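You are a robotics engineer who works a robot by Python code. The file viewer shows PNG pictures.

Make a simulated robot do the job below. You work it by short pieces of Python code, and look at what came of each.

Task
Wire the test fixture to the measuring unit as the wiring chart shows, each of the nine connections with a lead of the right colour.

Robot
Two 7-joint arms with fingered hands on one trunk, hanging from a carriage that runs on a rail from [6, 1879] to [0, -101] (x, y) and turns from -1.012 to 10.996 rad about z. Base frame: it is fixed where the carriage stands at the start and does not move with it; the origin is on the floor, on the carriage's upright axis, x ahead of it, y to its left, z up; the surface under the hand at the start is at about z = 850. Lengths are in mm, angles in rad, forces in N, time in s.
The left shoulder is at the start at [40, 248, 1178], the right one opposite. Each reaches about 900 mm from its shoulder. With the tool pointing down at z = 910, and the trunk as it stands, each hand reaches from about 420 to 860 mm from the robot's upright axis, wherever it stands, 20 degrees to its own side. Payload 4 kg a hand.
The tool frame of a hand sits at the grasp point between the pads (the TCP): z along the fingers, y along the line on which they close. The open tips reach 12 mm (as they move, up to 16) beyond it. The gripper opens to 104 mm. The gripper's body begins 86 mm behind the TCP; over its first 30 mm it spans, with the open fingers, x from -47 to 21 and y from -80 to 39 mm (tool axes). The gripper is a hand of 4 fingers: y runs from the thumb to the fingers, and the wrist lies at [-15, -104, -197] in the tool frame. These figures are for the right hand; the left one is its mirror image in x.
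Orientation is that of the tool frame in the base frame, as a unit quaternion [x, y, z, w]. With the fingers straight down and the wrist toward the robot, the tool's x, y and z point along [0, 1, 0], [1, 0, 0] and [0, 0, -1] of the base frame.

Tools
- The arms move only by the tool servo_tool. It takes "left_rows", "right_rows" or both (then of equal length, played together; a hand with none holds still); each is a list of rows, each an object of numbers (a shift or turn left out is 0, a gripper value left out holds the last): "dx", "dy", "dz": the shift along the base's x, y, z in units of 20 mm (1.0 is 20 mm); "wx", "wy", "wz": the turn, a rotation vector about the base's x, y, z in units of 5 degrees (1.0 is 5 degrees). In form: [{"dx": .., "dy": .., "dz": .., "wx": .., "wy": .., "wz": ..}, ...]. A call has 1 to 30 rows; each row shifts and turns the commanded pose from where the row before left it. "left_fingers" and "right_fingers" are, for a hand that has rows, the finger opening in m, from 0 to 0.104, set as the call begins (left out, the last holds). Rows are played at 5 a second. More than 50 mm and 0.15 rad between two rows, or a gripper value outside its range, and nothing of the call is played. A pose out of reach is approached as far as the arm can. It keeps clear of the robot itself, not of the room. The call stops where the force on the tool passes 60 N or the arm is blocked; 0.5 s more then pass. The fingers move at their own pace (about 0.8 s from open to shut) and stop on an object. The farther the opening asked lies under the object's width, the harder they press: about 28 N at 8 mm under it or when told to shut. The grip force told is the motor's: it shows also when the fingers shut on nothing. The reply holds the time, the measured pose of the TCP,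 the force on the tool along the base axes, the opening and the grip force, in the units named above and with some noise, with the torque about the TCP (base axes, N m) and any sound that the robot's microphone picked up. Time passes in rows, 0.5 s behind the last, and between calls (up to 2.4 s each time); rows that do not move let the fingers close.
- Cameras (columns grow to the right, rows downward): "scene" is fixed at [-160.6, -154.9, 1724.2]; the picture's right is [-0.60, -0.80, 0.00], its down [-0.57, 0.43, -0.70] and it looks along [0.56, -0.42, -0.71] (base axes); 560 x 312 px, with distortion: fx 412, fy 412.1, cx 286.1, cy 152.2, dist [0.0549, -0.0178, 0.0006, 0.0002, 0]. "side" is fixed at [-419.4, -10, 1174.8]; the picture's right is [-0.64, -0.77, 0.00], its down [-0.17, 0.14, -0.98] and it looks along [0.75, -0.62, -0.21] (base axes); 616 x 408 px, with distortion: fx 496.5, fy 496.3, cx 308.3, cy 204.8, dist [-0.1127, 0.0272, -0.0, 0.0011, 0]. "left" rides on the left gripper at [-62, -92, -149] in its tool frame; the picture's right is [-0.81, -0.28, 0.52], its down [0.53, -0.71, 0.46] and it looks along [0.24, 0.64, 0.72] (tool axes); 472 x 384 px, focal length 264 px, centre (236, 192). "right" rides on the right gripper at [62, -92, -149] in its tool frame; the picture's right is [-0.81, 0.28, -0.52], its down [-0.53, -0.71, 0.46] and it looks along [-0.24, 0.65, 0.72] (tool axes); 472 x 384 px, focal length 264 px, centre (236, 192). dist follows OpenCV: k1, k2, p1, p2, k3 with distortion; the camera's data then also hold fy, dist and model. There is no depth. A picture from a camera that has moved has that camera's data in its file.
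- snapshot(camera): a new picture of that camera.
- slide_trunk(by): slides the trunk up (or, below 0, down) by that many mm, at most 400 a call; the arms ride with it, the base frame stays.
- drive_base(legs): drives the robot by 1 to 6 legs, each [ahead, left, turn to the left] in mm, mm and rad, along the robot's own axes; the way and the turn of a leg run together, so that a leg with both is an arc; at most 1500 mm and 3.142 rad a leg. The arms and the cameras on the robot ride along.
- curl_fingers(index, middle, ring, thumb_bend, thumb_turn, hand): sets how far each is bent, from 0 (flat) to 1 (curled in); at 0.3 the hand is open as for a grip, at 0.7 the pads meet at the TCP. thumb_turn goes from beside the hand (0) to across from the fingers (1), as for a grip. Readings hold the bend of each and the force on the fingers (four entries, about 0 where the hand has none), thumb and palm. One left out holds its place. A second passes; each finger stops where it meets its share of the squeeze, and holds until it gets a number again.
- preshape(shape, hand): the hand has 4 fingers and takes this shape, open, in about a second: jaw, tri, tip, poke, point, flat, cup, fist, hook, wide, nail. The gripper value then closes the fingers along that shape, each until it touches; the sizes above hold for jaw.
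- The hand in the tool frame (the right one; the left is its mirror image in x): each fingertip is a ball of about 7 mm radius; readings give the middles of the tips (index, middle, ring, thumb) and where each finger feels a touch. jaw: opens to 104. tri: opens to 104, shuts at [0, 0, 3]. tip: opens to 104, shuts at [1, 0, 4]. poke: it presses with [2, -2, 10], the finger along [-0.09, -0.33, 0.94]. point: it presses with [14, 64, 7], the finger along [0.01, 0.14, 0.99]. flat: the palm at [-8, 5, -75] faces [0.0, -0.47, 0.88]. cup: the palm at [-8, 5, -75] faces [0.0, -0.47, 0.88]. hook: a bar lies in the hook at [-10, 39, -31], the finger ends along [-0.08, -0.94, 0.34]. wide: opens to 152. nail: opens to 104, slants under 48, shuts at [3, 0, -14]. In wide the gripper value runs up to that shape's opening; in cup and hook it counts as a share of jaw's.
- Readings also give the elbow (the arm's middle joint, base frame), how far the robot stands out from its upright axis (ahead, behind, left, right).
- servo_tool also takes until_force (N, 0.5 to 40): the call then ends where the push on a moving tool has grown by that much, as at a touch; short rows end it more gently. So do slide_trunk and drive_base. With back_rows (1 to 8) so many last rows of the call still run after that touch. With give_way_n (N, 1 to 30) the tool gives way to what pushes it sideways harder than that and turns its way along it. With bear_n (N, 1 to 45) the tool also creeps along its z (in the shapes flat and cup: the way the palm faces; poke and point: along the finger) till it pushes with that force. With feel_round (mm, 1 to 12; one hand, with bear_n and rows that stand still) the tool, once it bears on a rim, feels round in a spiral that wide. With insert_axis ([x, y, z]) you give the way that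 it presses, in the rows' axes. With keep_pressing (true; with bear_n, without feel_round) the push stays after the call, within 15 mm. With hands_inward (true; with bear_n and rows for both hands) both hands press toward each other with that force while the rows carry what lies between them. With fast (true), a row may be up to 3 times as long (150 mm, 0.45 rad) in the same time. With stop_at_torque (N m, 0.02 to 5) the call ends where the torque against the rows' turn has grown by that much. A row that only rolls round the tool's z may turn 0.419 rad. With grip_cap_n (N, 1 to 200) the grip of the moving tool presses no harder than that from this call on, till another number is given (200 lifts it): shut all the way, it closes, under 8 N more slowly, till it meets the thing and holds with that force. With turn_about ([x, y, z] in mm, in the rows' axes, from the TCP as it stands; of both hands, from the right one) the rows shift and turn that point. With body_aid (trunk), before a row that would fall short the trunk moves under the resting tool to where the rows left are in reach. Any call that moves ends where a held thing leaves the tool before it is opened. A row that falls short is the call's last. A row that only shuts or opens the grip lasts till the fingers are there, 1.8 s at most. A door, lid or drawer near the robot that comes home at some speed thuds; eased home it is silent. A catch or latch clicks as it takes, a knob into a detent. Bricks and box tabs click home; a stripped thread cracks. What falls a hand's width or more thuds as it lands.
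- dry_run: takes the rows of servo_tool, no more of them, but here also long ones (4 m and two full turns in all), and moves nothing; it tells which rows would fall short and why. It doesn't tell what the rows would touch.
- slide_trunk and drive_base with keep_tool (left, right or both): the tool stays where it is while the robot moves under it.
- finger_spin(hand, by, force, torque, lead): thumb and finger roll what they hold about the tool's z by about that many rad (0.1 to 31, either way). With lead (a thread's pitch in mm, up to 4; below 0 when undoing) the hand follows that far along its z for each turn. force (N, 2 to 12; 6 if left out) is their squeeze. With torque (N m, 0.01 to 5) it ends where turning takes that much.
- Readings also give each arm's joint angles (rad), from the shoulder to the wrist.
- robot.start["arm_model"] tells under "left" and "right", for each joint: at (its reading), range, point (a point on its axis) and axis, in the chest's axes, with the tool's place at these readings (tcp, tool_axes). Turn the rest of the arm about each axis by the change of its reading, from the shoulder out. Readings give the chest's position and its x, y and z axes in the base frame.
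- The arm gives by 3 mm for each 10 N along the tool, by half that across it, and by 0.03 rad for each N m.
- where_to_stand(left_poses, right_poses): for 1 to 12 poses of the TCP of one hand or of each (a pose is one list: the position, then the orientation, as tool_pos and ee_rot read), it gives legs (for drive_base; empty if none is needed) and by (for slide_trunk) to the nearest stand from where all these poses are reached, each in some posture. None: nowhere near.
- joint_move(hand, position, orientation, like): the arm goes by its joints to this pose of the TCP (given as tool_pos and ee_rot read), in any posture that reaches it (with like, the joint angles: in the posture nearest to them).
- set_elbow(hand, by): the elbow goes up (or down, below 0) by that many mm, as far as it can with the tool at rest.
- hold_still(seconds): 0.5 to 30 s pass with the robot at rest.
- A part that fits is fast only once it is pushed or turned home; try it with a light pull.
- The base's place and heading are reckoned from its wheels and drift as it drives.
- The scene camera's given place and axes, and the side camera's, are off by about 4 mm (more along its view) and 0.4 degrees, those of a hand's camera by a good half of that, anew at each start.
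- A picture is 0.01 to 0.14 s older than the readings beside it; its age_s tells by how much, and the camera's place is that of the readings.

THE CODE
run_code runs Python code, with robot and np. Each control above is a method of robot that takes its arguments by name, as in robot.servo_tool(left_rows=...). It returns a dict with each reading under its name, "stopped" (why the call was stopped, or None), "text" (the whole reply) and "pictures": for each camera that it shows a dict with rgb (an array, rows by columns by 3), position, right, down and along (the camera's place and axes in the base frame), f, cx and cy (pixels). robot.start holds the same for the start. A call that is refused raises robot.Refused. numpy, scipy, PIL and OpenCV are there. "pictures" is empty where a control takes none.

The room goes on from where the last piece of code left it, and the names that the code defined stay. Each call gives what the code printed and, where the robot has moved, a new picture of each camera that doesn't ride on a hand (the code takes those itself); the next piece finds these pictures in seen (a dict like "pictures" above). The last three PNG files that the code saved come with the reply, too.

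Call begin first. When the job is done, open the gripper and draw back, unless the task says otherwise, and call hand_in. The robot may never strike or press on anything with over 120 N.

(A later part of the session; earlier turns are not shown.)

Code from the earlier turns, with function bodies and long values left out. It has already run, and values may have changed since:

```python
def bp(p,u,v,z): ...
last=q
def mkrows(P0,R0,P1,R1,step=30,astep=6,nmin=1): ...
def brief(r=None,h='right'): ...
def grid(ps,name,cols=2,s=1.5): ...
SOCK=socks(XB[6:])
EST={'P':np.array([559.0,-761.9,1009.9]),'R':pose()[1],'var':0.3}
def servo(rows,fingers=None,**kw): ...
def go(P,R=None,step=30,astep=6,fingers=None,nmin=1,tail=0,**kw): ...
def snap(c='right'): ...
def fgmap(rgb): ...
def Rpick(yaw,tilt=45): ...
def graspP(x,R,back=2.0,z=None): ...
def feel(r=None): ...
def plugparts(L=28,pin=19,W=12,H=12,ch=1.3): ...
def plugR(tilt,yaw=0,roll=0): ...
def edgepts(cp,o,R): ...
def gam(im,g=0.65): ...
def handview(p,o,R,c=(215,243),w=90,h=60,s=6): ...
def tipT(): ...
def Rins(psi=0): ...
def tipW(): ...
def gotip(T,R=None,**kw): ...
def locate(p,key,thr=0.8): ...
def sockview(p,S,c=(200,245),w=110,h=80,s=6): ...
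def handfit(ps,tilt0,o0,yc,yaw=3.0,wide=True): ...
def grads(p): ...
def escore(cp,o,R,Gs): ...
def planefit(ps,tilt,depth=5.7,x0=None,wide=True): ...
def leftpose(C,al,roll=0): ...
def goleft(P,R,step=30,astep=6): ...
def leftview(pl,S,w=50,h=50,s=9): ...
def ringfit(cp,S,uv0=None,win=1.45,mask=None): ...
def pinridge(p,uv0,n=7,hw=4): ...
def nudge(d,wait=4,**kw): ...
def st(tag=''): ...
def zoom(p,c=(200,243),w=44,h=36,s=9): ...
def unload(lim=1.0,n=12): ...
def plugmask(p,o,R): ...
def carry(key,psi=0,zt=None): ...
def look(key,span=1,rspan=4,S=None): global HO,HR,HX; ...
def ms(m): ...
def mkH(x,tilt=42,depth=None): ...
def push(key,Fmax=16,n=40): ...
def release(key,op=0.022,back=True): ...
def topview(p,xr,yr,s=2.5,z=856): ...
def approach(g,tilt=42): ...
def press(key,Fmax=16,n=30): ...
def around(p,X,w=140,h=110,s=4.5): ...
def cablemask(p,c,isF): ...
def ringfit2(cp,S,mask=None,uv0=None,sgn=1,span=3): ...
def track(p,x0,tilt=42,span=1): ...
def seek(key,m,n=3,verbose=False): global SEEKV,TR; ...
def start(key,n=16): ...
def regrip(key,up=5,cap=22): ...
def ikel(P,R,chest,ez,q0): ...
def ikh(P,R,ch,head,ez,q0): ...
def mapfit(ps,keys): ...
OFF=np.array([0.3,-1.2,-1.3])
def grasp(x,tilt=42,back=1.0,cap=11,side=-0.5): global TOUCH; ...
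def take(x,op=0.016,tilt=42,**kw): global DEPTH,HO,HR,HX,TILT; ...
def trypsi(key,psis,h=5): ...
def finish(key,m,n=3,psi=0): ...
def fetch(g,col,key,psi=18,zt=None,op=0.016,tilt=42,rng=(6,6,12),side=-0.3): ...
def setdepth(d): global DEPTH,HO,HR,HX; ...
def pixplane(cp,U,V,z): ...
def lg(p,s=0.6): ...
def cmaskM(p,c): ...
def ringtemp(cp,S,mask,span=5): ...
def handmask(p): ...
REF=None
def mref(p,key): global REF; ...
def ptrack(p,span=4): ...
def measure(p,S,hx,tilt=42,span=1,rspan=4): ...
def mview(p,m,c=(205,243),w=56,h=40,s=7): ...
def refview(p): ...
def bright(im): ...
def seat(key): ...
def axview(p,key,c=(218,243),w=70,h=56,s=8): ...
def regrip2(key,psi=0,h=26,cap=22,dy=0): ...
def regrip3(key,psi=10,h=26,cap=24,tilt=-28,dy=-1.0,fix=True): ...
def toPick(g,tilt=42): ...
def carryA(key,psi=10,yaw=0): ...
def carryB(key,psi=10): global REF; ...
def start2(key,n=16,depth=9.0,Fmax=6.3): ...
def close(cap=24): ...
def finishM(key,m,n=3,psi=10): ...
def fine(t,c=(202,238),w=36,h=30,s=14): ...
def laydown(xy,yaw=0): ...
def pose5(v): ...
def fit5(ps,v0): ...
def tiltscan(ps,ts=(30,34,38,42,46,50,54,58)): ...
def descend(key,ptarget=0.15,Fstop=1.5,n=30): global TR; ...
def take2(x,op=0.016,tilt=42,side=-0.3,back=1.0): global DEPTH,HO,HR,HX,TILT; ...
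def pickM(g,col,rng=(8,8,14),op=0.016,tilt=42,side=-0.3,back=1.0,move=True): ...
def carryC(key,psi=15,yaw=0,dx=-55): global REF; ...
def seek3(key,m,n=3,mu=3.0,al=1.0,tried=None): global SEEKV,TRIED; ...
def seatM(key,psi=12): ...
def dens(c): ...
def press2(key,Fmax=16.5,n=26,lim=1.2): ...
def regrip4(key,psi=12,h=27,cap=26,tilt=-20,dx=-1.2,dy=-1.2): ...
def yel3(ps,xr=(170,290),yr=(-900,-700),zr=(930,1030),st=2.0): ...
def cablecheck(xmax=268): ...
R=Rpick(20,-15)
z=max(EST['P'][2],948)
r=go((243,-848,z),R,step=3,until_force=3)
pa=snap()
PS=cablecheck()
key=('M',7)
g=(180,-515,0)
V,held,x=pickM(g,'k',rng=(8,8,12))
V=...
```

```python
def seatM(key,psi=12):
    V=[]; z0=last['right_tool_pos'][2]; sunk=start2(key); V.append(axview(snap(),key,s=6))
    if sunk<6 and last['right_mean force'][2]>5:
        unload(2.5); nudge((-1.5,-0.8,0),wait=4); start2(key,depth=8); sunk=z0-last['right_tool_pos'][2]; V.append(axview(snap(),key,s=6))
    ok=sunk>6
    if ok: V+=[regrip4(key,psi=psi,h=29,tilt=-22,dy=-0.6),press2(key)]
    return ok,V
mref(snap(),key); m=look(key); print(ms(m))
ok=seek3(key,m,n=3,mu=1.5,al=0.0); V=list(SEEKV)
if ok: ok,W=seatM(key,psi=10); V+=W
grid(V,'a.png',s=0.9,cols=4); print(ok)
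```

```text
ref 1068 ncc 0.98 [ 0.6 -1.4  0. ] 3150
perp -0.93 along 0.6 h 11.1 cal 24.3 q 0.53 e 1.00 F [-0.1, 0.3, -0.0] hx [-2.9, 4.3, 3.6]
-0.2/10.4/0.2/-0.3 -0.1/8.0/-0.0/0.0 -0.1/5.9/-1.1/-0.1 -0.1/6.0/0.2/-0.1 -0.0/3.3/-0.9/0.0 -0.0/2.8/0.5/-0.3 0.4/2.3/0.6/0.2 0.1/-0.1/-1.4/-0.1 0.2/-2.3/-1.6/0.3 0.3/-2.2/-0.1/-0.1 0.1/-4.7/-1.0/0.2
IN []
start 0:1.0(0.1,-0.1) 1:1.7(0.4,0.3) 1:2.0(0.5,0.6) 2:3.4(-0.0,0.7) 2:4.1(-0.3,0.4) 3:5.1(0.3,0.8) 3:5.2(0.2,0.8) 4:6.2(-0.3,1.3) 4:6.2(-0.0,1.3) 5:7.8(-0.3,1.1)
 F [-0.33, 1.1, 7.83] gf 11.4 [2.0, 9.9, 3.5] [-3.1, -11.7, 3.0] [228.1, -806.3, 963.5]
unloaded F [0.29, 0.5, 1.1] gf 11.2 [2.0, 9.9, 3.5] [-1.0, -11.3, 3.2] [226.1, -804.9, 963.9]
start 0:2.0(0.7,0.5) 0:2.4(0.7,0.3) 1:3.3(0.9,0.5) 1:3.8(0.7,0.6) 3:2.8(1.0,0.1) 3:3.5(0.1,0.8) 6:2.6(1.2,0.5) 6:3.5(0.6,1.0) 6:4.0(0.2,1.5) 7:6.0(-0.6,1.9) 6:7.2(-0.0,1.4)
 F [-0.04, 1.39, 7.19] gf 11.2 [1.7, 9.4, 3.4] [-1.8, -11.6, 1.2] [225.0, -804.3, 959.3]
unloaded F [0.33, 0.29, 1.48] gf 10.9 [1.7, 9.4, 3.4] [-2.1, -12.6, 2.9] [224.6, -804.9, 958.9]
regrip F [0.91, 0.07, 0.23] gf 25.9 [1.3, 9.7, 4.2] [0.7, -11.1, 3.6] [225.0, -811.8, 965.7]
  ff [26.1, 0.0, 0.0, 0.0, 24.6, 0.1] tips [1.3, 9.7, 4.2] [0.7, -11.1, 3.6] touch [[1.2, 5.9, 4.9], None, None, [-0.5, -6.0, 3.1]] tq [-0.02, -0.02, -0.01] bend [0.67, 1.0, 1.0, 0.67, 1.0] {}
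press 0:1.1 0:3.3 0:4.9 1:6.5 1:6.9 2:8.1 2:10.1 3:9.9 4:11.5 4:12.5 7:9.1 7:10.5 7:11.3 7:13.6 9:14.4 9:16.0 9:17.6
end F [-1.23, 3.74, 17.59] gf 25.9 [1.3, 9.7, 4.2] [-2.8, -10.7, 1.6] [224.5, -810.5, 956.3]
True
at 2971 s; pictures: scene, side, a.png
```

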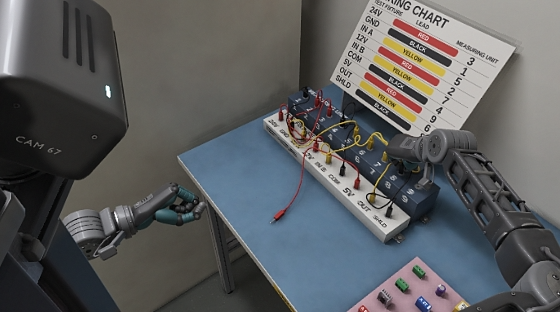

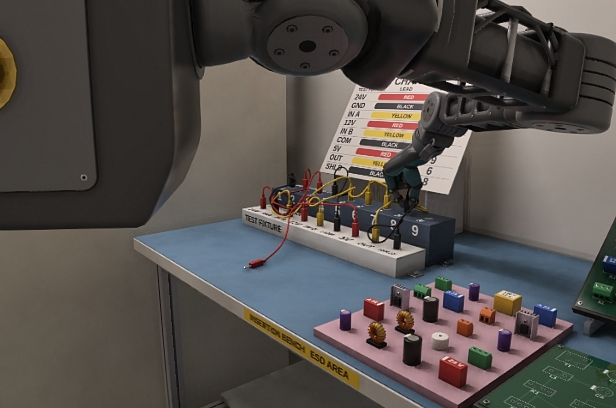

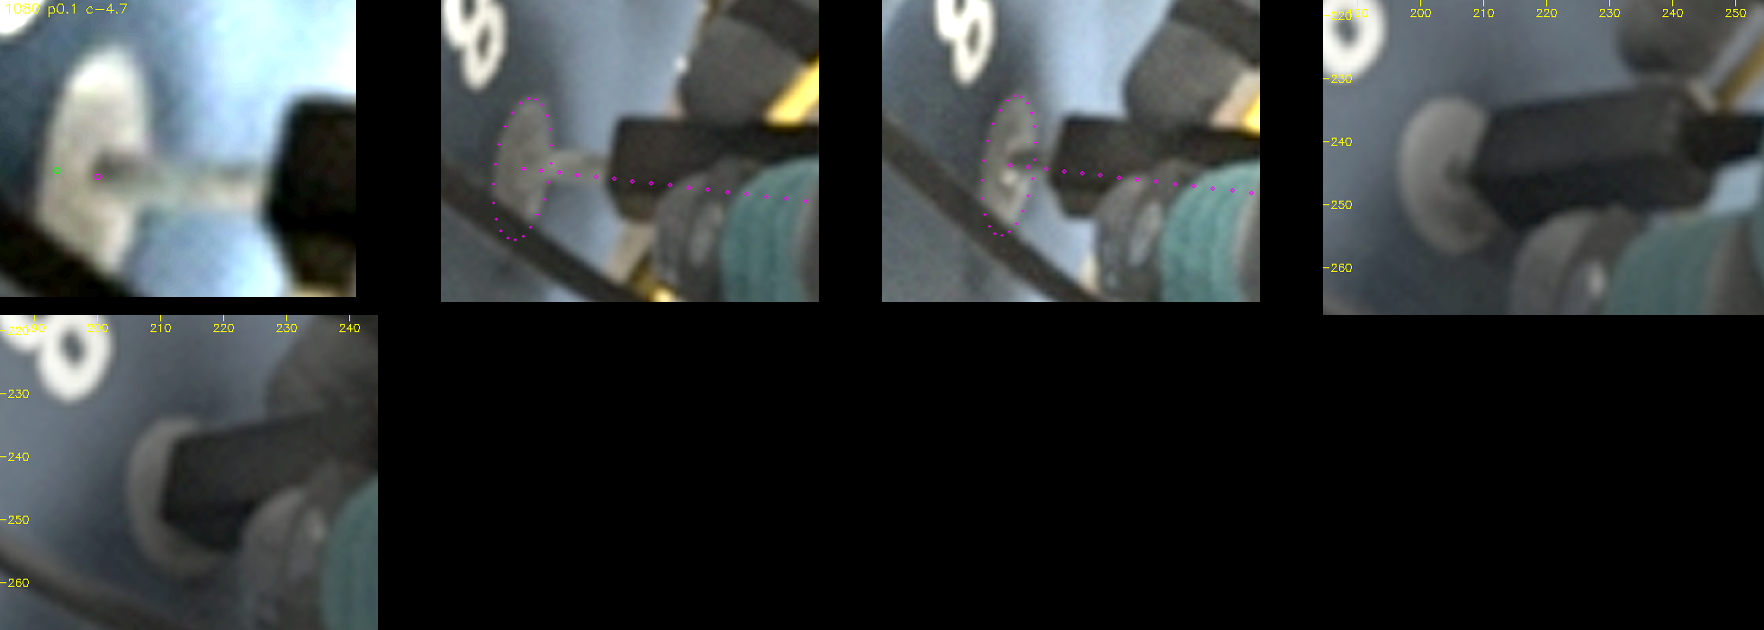

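```python
V=release(key); brief()
PS=[]
for P,R in [((165,-760,1055),Rpick(-10,-15)),((150,-785,1045),Rpick(15,-48)),((195,-770,1055),Rpick(-25,-35))]:
    go(P,R,tail=3); PS.append(snap())
brief(); grid(PS+[snap('left')],'a.png',s=1.6,cols=2)
```

```text
unloaded F [1.85, 0.65, 0.45] gf 25.8 [2.1, 9.4, 4.4] [-1.5, -11.0, 2.3] [224.9, -809.4, 958.7]
back F None gf 0.1 [-0.3, 19.9, 4.2] [0.1, -18.5, 3.1] [212.9, -756.3, 1035.9]
right P [ 212.9 -756.3 1035.9] z-axis [ 0.07 -0.37 -0.93] F [0.0, -0.3, -0.1] op 23.8 gf 0.1 elb [-219.8, -566.3, 1221.5] q [ 0.97  1.4  -0.97  1.68  1.53 -0.85 -0.67] stop None
right P [ 195.9 -769.2 1055. ] z-axis [-0.24 -0.52 -0.82] F [-0.39, -0.29, 0.03] op 23.8 gf 0.0 elb [-203.0, -573.8, 1207.4] q [ 0.98  1.34 -0.96  1.89  0.7  -1.2   0.27] stop None
at 2990 s; pictures: scene, side, a.png
```

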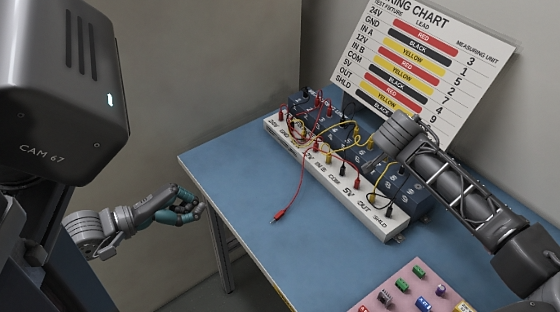

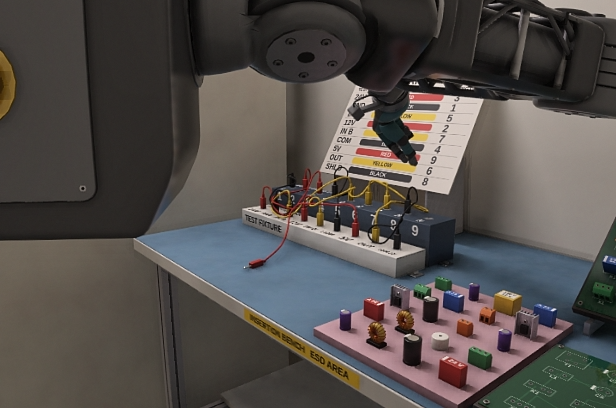

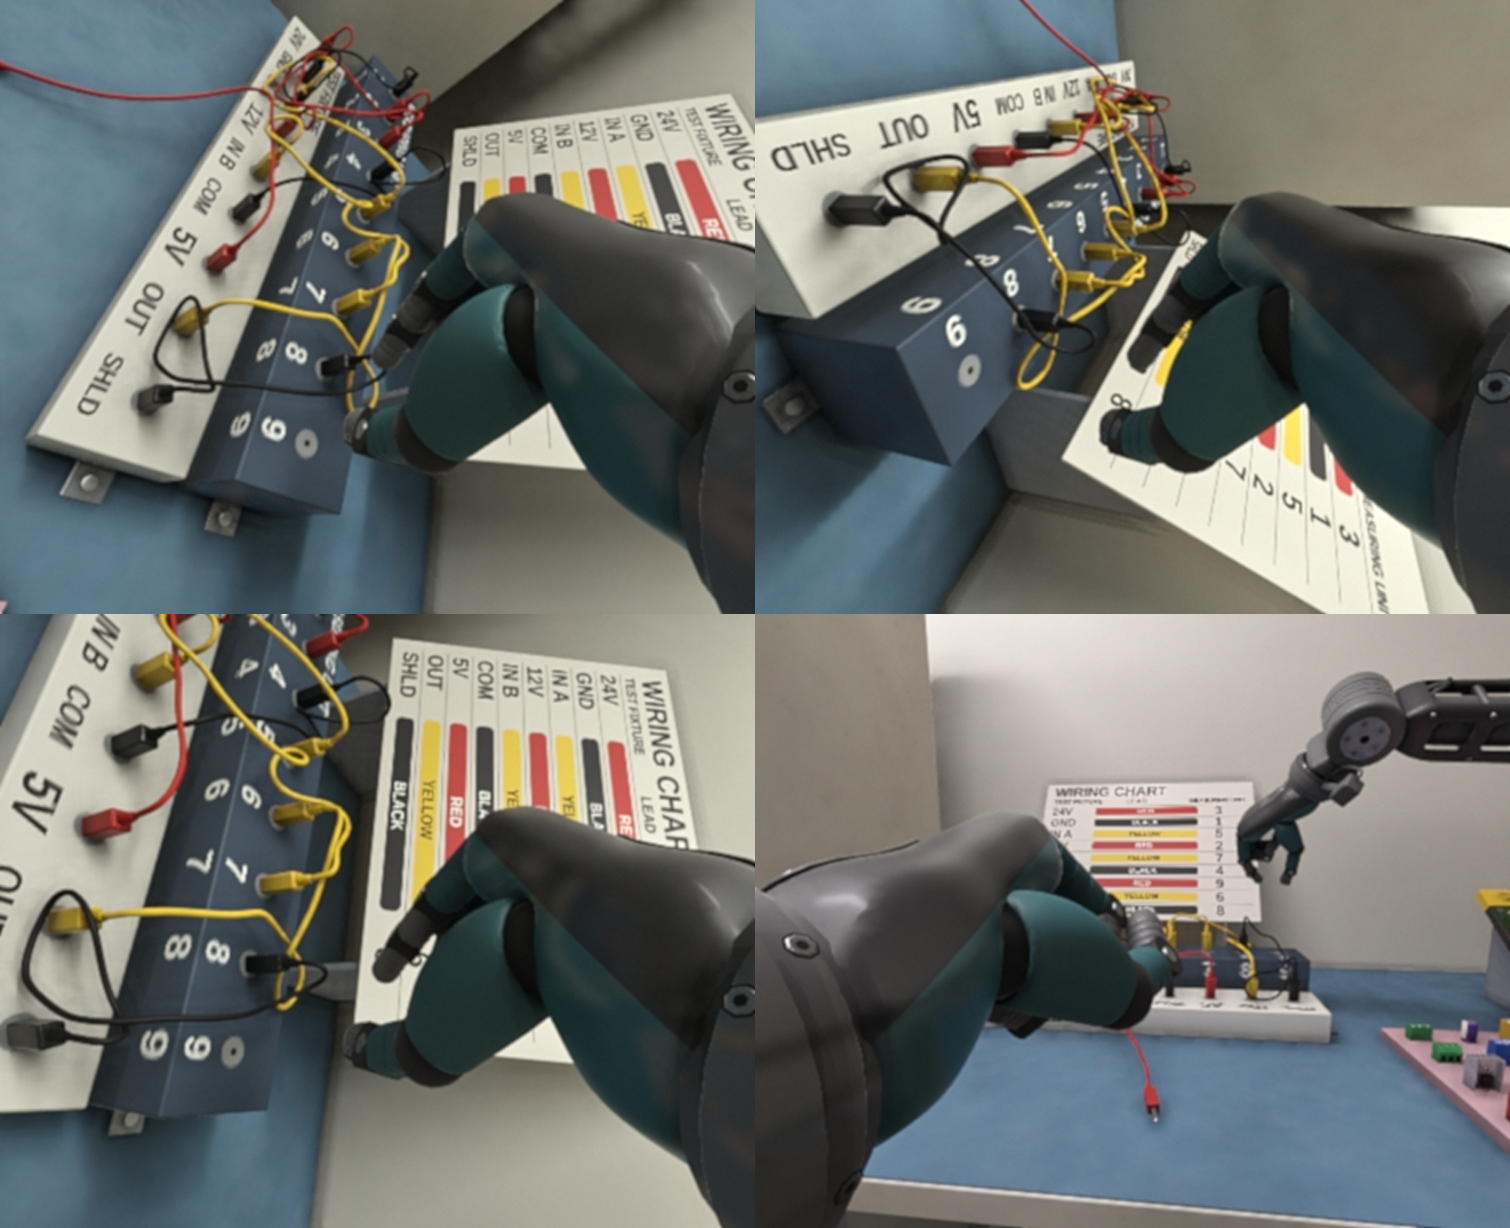

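```python
key=('M',8)
sc_=snap('scene'); a_=bp(sc_,281.5,212.3,856); b_=bp(sc_,271,222.5,856); c_=bp(sc_,279,215,856); print(a_,b_,c_)
yaw=float(np.degrees(np.arctan2(-(b_-a_)[0],(b_-a_)[1]))); g=(c_[0],c_[1],yaw); print(g)
V,held,x=pickM(g,'r',rng=(14,14,18)); print(held)
if held:
    P=EST['P'].copy()
    go((P[0],P[1]-15,950),Rpick(x[2]/2,25),step=20,astep=5)
    go((290,-590,1015),Rpick(0,-5),step=18,astep=5)
    go((230,-650,1035),Rins(12),step=14,astep=5,tail=3); feel(); brief()
    grid([snap(),snap('left')],'b.png',s=1.5,cols=2)
grid(V,'a.png',s=0.8,cols=4)
```

```text
[ 358.49 -527.57  856.  ] [ 348.91 -487.57  856.  ] [ 355.48 -517.38  856.  ]
(np.float64(355.4782225068851), np.float64(-517.3836976971626), 13.47090566185842)
right P [ 381.6 -531.7  905.2] z-axis [-0.15  0.65 -0.74] F [-0.01, -0.13, -0.19] op 16.9 gf 0.0 elb [6.1, -530.1, 1096.4] q [ 0.95  0.58 -0.91  0.9   1.95 -1.35 -0.57] stop None
plug [ 348.48 -516.68   10.59] 1018
touch [ 349.1 -521.5  862.1] [-0.1, -0.9, 1.8] [None, None, None, [-4.6, -18.4, 12.1]]
grip 8.4 10.7 [-0.09, 0.1, 0.0]
  ff [9.3, 0.0, 0.0, 0.0, 9.4, 0.0] tips [1.3, 10.2, 4.0] [0.4, -11.7, 3.0] touch [[1.4, 5.6, 3.6], None, None, [0.2, -6.5, 3.1]] tq [-0.02, -0.01, -0.02] bend [0.67, 1.0, 1.0, 0.66, 1.0] {}
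  planefit [-1.3   6.07  4.69] score 0.663 tip [25.81 -4.08 31.04]
DEPTH 5.8
True
  ff [9.8, 0.0, 0.0, 0.0, 9.6, 0.0] tips [1.3, 10.2, 4.0] [0.4, -11.7, 3.0] touch [[1.0, 5.9, 4.2], None, None, [1.1, -6.5, 3.1]] tq [-0.03, 0.01, -0.02] bend [0.67, 1.0, 1.0, 0.66, 1.0] {}
right P [ 231.3 -646.7 1035.3] z-axis [ 0.21 -0.71 -0.67] F [0.13, -0.09, -0.3] op 7.9 gf 11.5 elb [-252.5, -551.6, 1231.6] q [ 0.8   1.54 -1.03  2.26  0.44 -0.7   0.2 ] stop None
at 3014 s; pictures: scene, side, b.png, a.png
```

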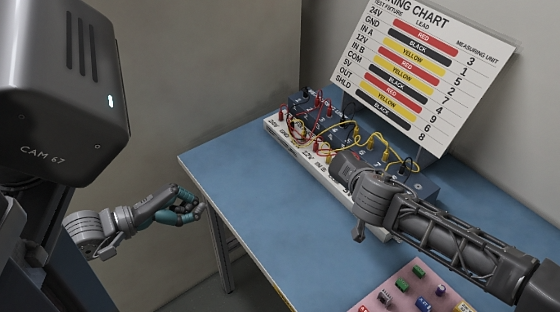

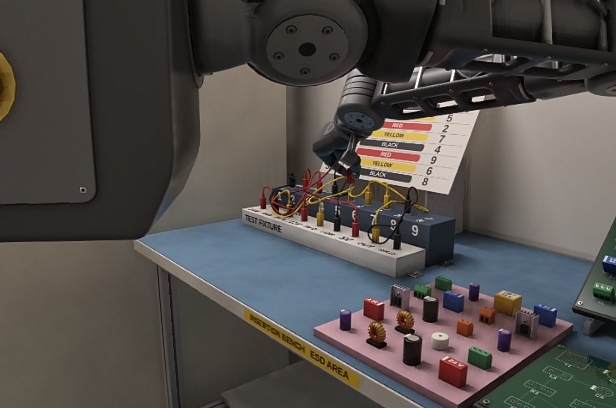

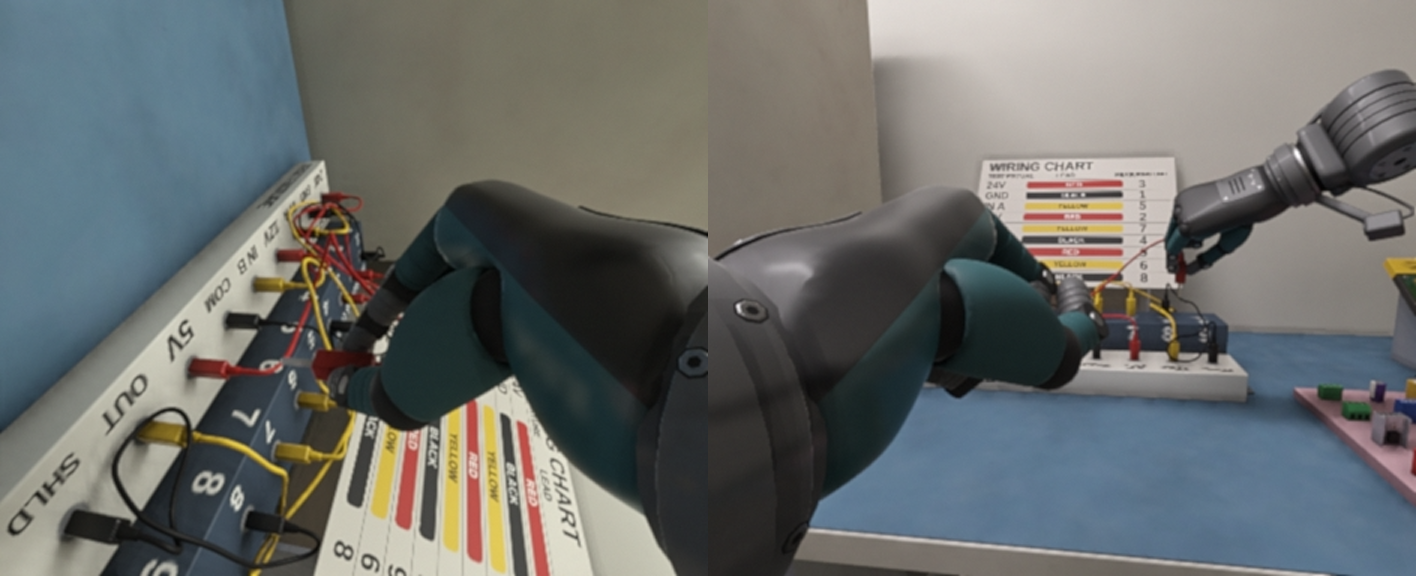

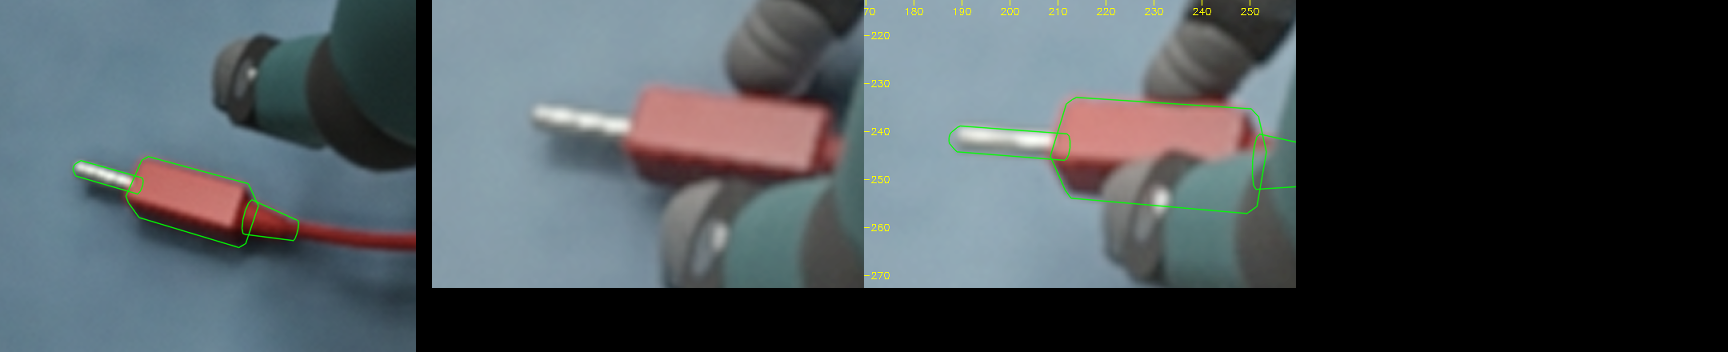

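```python
S=SOCK[key]+OFF; REF=None
for T in ([25,100,68],[0,55,62],[-8,20,45]):
    gotip(S+T,Rins(12),step=10,tail=3); st()
pa=snap(); la=snap('left')
gotip(S+[-4,0,30],Rins(12),step=8); gotip(S+[0,0,14],Rins(12),step=6,tail=4); brief(); feel()
m=look(key,span=2); mref(m['p'],key); m=look(key); print(ms(m)); print([(t,float(s_)) for t,s_,_ in tiltscan([m['p'],snap()])])
grid([mview(m['p'],m,c=(200,243),w=80,h=60,s=6),pa,m['p'],snap('left')],'a.png',s=1.4,cols=2)
```

```text
F [0.17, -0.15, -0.16] gf 10.9 [1.3, 10.2, 4.0] [0.4, -11.7, 3.0] [191.7, -702.8, 1042.1]
 F [-0.33, -0.05, -0.06] gf 10.8 [1.3, 10.2, 4.0] [-0.1, -11.5, 2.9] [166.6, -749.3, 1036.1]
 F [0.15, -0.2, -0.27] gf 11.4 [1.3, 10.2, 4.0] [-0.7, -11.8, 2.0] [158.7, -785.9, 1018.1]
right P [ 166.  -804.2  987. ] z-axis [ 0.21 -0.71 -0.67] F [0.4, 0.35, 0.0] op 8.1 gf 11.7 elb [-269.9, -544.5, 1244.7] q [ 0.61  1.61 -0.97  1.81  0.79 -0.21 -0.21] stop None
  ff [10.0, 0.0, 0.0, 0.2, 10.1, 0.0] tips [1.3, 10.2, 4.0] [-0.7, -11.8, 2.0] touch [[1.4, 5.5, 4.0], None, None, [-0.2, -6.5, 2.7]] tq [0.01, 0.01, -0.03] bend [0.67, 1.0, 1.0, 0.66, 1.0] {}
ref 1099 ncc 0.98 [ 1.4 -1.4  0. ] 3238
perp 1.01 along -1.2 h 13.9 cal 29.1 q 0.60 e 1.00 F [0.4, 0.4, 0.0] hx [-1.2, 7.2, 2.7]
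[(30, 0.549), (34, 0.576), (38, 0.591), (42, 0.595), (46, 0.589), (50, 0.59), (54, 0.582), (58, 0.561)]
at 3024 s; pictures: scene, side, a.png
```

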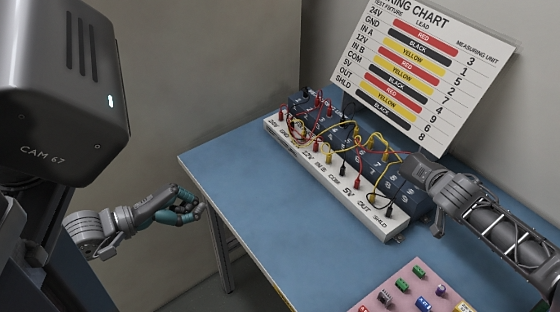

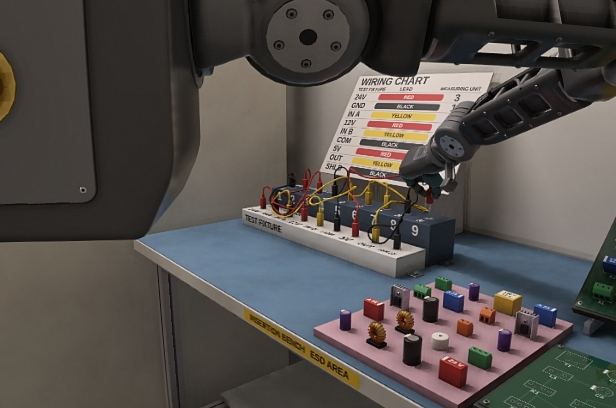

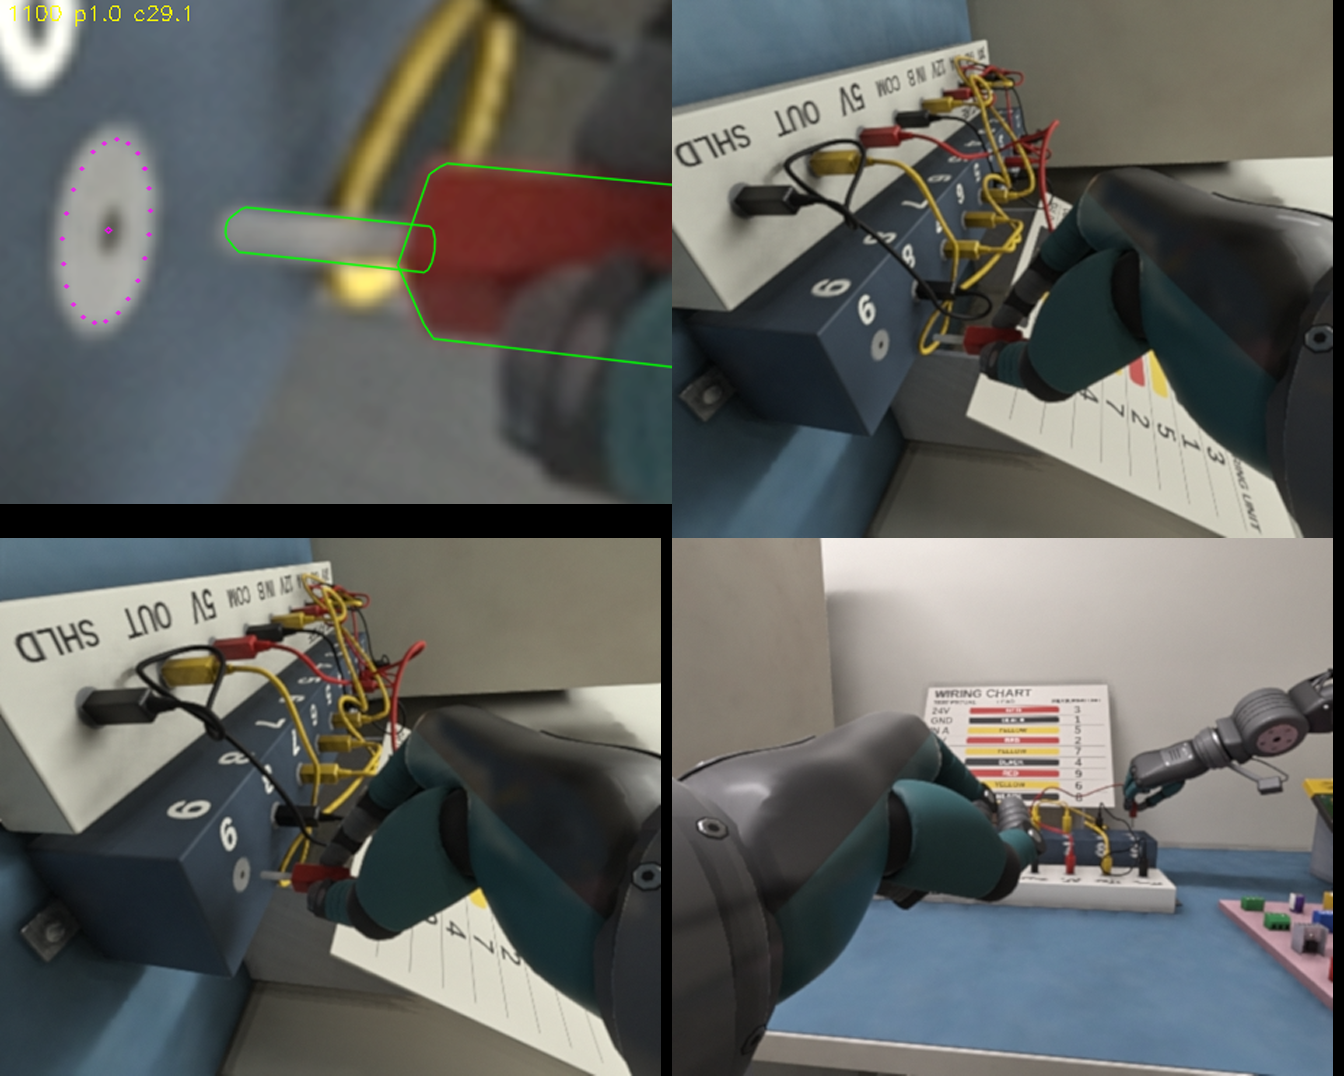

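```python
ok=seek3(key,m,n=3,mu=2.2,al=0.3); V=list(SEEKV)
if ok: ok,W=seatM(key,psi=12); V+=W
grid(V,'a.png',s=0.9,cols=4); print(ok); brief()
```

```text
-0.1/10.9/-0.4/-0.1 -0.0/9.7/0.4/-0.3 0.2/7.5/-0.5/-0.6 0.3/7.0/0.8/0.2 -0.4/4.0/-1.0/-0.5 -0.4/4.0/0.4/-0.1 0.6/1.9/-0.8/-0.1 0.5/0.2/-1.6/0.6 0.6/0.3/-0.2/0.4 0.5/0.9/1.4/2.0
  blocked (0.5, 0.9) Fa -0.2 Fn 0.3 [-1.1  6.9  2.8]
  next 2.7
1.2/11.1/1.2/-0.1 -2.3/8.3/0.6/-0.1 0.2/7.8/0.9/0.0 2.2/7.4/3.5/-0.5 2.2/7.2/4.2/-0.1 1.2/8.6/4.4/0.1 -0.7/7.9/4.0/-0.2 -1.0/7.7/4.0/-0.7 0.1/4.9/1.7/-0.4 0.0/5.0/3.1/-0.1 0.0/2.5/1.9/-0.0 0.0/2.5/2.3/1.2 0.1/2.6/3.6/1.8
  blocked (0.1, 2.5) Fa -0.1 Fn 0.3 [-0.3  8.   2.6]
  next 3.7
0.1/13.5/3.8/0.1 1.1/10.0/2.4/-0.4 0.4/8.8/3.3/-0.2 0.3/8.9/4.7/0.1 -0.3/6.1/3.1/-0.1 -0.4/3.5/1.9/-0.4 -0.3/3.7/3.3/-0.2 -0.3/3.7/4.6/0.1 0.4/1.4/3.3/0.2 -0.4/1.5/4.7/-0.1 -0.3/1.6/6.1/0.3 0.1/0.0/4.8/0.2 0.2/-2.5/2.7/-0.2 0.0/-5.5/1.7/0.4
IN [(0.5, 0.9), (0.1, 2.5)]
start 1:0.5(-0.1,-0.0) 1:1.8(-0.2,-0.1) 1:1.9(-0.1,-0.0) 2:2.9(0.6,0.5) 2:4.1(0.3,0.5) 4:4.1(0.0,0.7) 4:5.0(-0.3,1.3) 6:4.3(0.4,0.6) 7:3.6(-0.0,0.7) 9:4.1(0.1,0.8) 9:4.6(-0.4,1.2)
 F [-0.42, 1.24, 4.56] gf 11.0 [0.3, 11.6, 3.6] [-0.1, -11.3, 1.8] [168.2, -809.3, 961.7]
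unloaded F [0.34, 1.1, 1.82] gf 10.6 [0.3, 11.6, 3.6] [-0.1, -11.3, 1.8] [167.8, -809.4, 962.2]
regrip F [0.44, 0.38, 0.09] gf 26.4 [0.5, 11.0, 3.6] [-0.7, -10.1, 3.6] [169.7, -810.7, 966.8]
  ff [26.2, 0.0, 0.0, 0.0, 25.1, 0.1] tips [0.5, 11.0, 3.6] [-0.7, -10.1, 3.6] touch [[0.5, 6.3, 3.9], None, None, [0.0, -4.8, 2.0]] tq [0.0, -0.03, -0.01] bend [0.67, 1.0, 1.0, 0.68, 1.0] {}
press 0:1.2 0:3.7 1:4.9 1:6.0 1:9.0 2:10.2 2:11.6 2:11.5 3:13.8 3:16.1 3:17.7
end F [-1.47, 4.14, 17.66] gf 25.9 [0.5, 11.0, 3.6] [-2.3, -9.1, 3.4] [168.1, -810.8, 963.4]
True
right P [ 168.1 -810.8  963.4] z-axis [ 0.09 -0.38 -0.92] F [-1.47, 4.14, 17.66] op 2.7 gf 25.9 elb [-229.4, -565.0, 1204.6] q [ 0.83  1.42 -0.98  1.48  1.78 -0.71 -1.05] stop None
at 3098 s; pictures: scene, side, a.png
```

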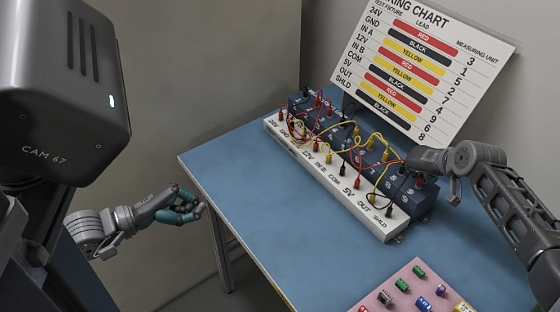

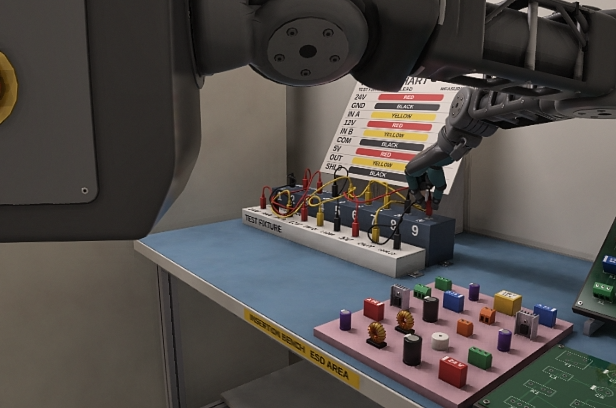

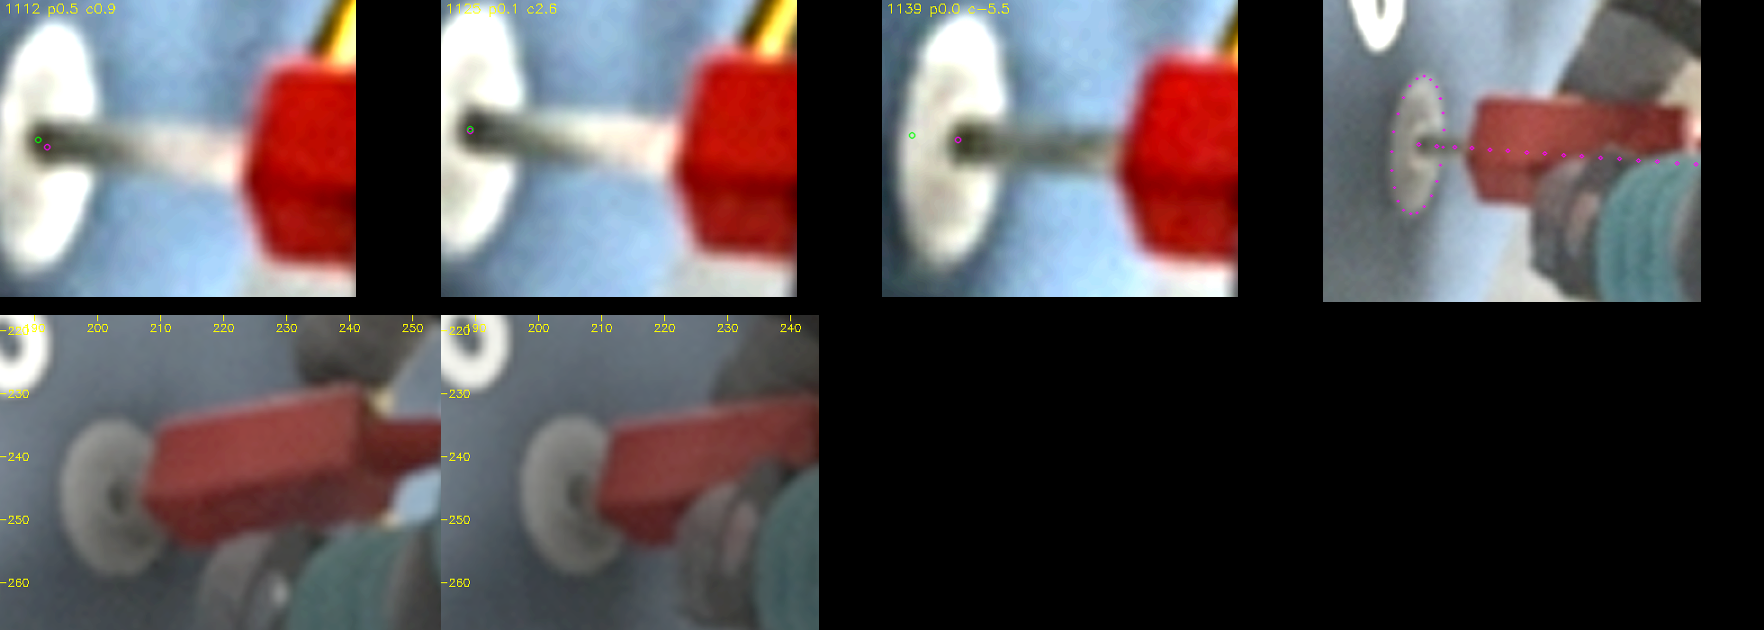

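```python
unload(9,n=5)
for i in range(4):
    F=np.array(last['right_mean force'])
    if np.abs(F[:2]).max()<0.9: break
    nudge(np.r_[np.clip(F[:2]*0.35,-0.8,0.8),0],wait=3); st()
V=[press2(key,Fmax=18,lim=2.5)]; grid(V,'a.png',s=1.1,cols=2)
```

```text
unloaded F [0.48, 0.98, 5.56] gf 25.4 [0.5, 11.0, 3.6] [-2.3, -9.1, 3.4] [169.2, -809.4, 964.0]
 F [1.62, 0.56, 3.88] gf 25.6 [0.5, 11.0, 3.6] [-2.3, -9.1, 3.4] [169.0, -809.2, 964.2]
 F [-0.15, 0.89, 4.79] gf 26.2 [0.5, 11.0, 3.6] [-2.3, -9.1, 3.4] [169.4, -809.3, 964.0]
press 0:6.6 0:7.0 0:8.4 0:9.4 1:10.9 1:12.3 1:13.1 1:13.5 6:9.7 7:11.1 7:12.8 7:15.6 7:16.0 8:17.3 7:18.8
end F [-1.9, 3.32, 18.79] gf 25.1 [1.2, 8.8, 3.4] [-4.5, -9.7, 2.8] [169.0, -809.4, 956.6]
at 3117 s; pictures: scene, side, a.png
```

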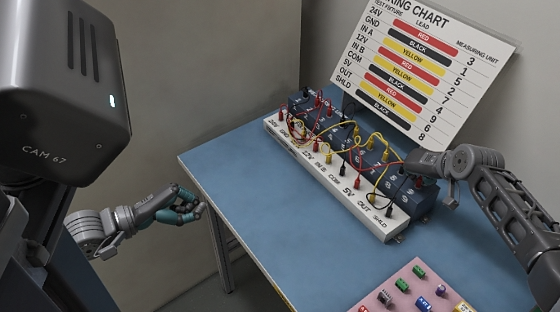

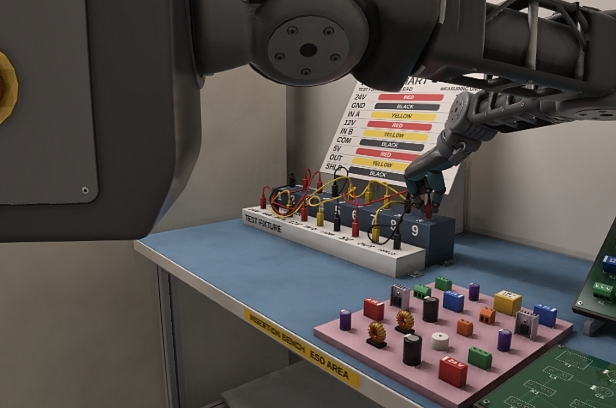

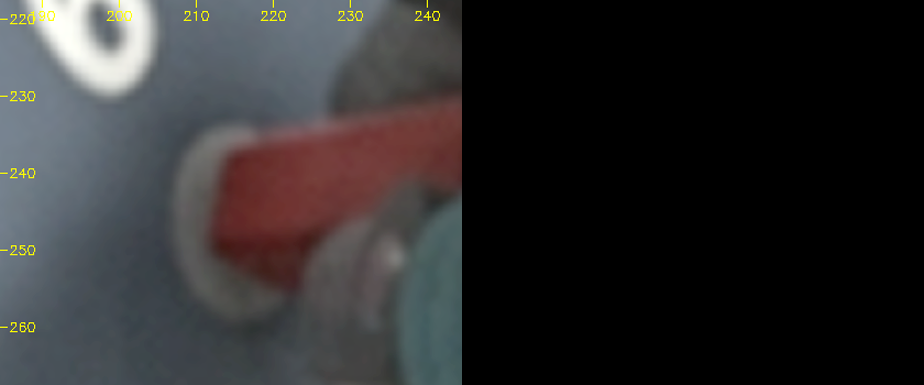

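```python
V=release(key); brief()
INS=[]
def campose(C,al,roll=0):
    "tool pose that puts the right camera at C looking along al, hand kept as in the insertion pose family"
    pass
for P,R in [((150,-690,1040),Rpick(0,-48)),((200,-640,1010),Rpick(-10,-55)),((280,-640,1010),Rpick(-15,-55)),((290,-700,1050),Rpick(-15,-45))]:
    go(P,R,tail=3); INS.append(snap()); 
brief(); grid(INS,'a.png',s=1.9,cols=2)
```

```text
unloaded F [2.04, -1.7, 0.64] gf 25.9 [0.8, 9.6, 3.8] [-2.7, -9.6, 3.4] [167.4, -806.0, 958.1]
back F None gf 0.1 [-0.3, 17.1, 3.9] [-0.4, -18.5, 2.9] [157.4, -756.1, 1036.6]
right P [ 157.4 -756.1 1036.6] z-axis [ 0.08 -0.37 -0.92] F [-1.0, -0.8, 0.1] op 22.7 gf 0.1 elb [-265.5, -549.1, 1249.0] q [ 0.85  1.59 -0.91  1.76  1.73 -0.78 -0.83] stop None
right P [ 288.1 -701.9 1050.8] z-axis [-0.18 -0.68 -0.71] F [-0.03, 0.04, 0.04] op 22.7 gf 0.1 elb [-131.4, -574.8, 1157.1] q [ 0.96  1.07 -0.97  1.93  0.42 -1.33  0.19] stop None
at 3136 s; pictures: scene, side, a.png
```

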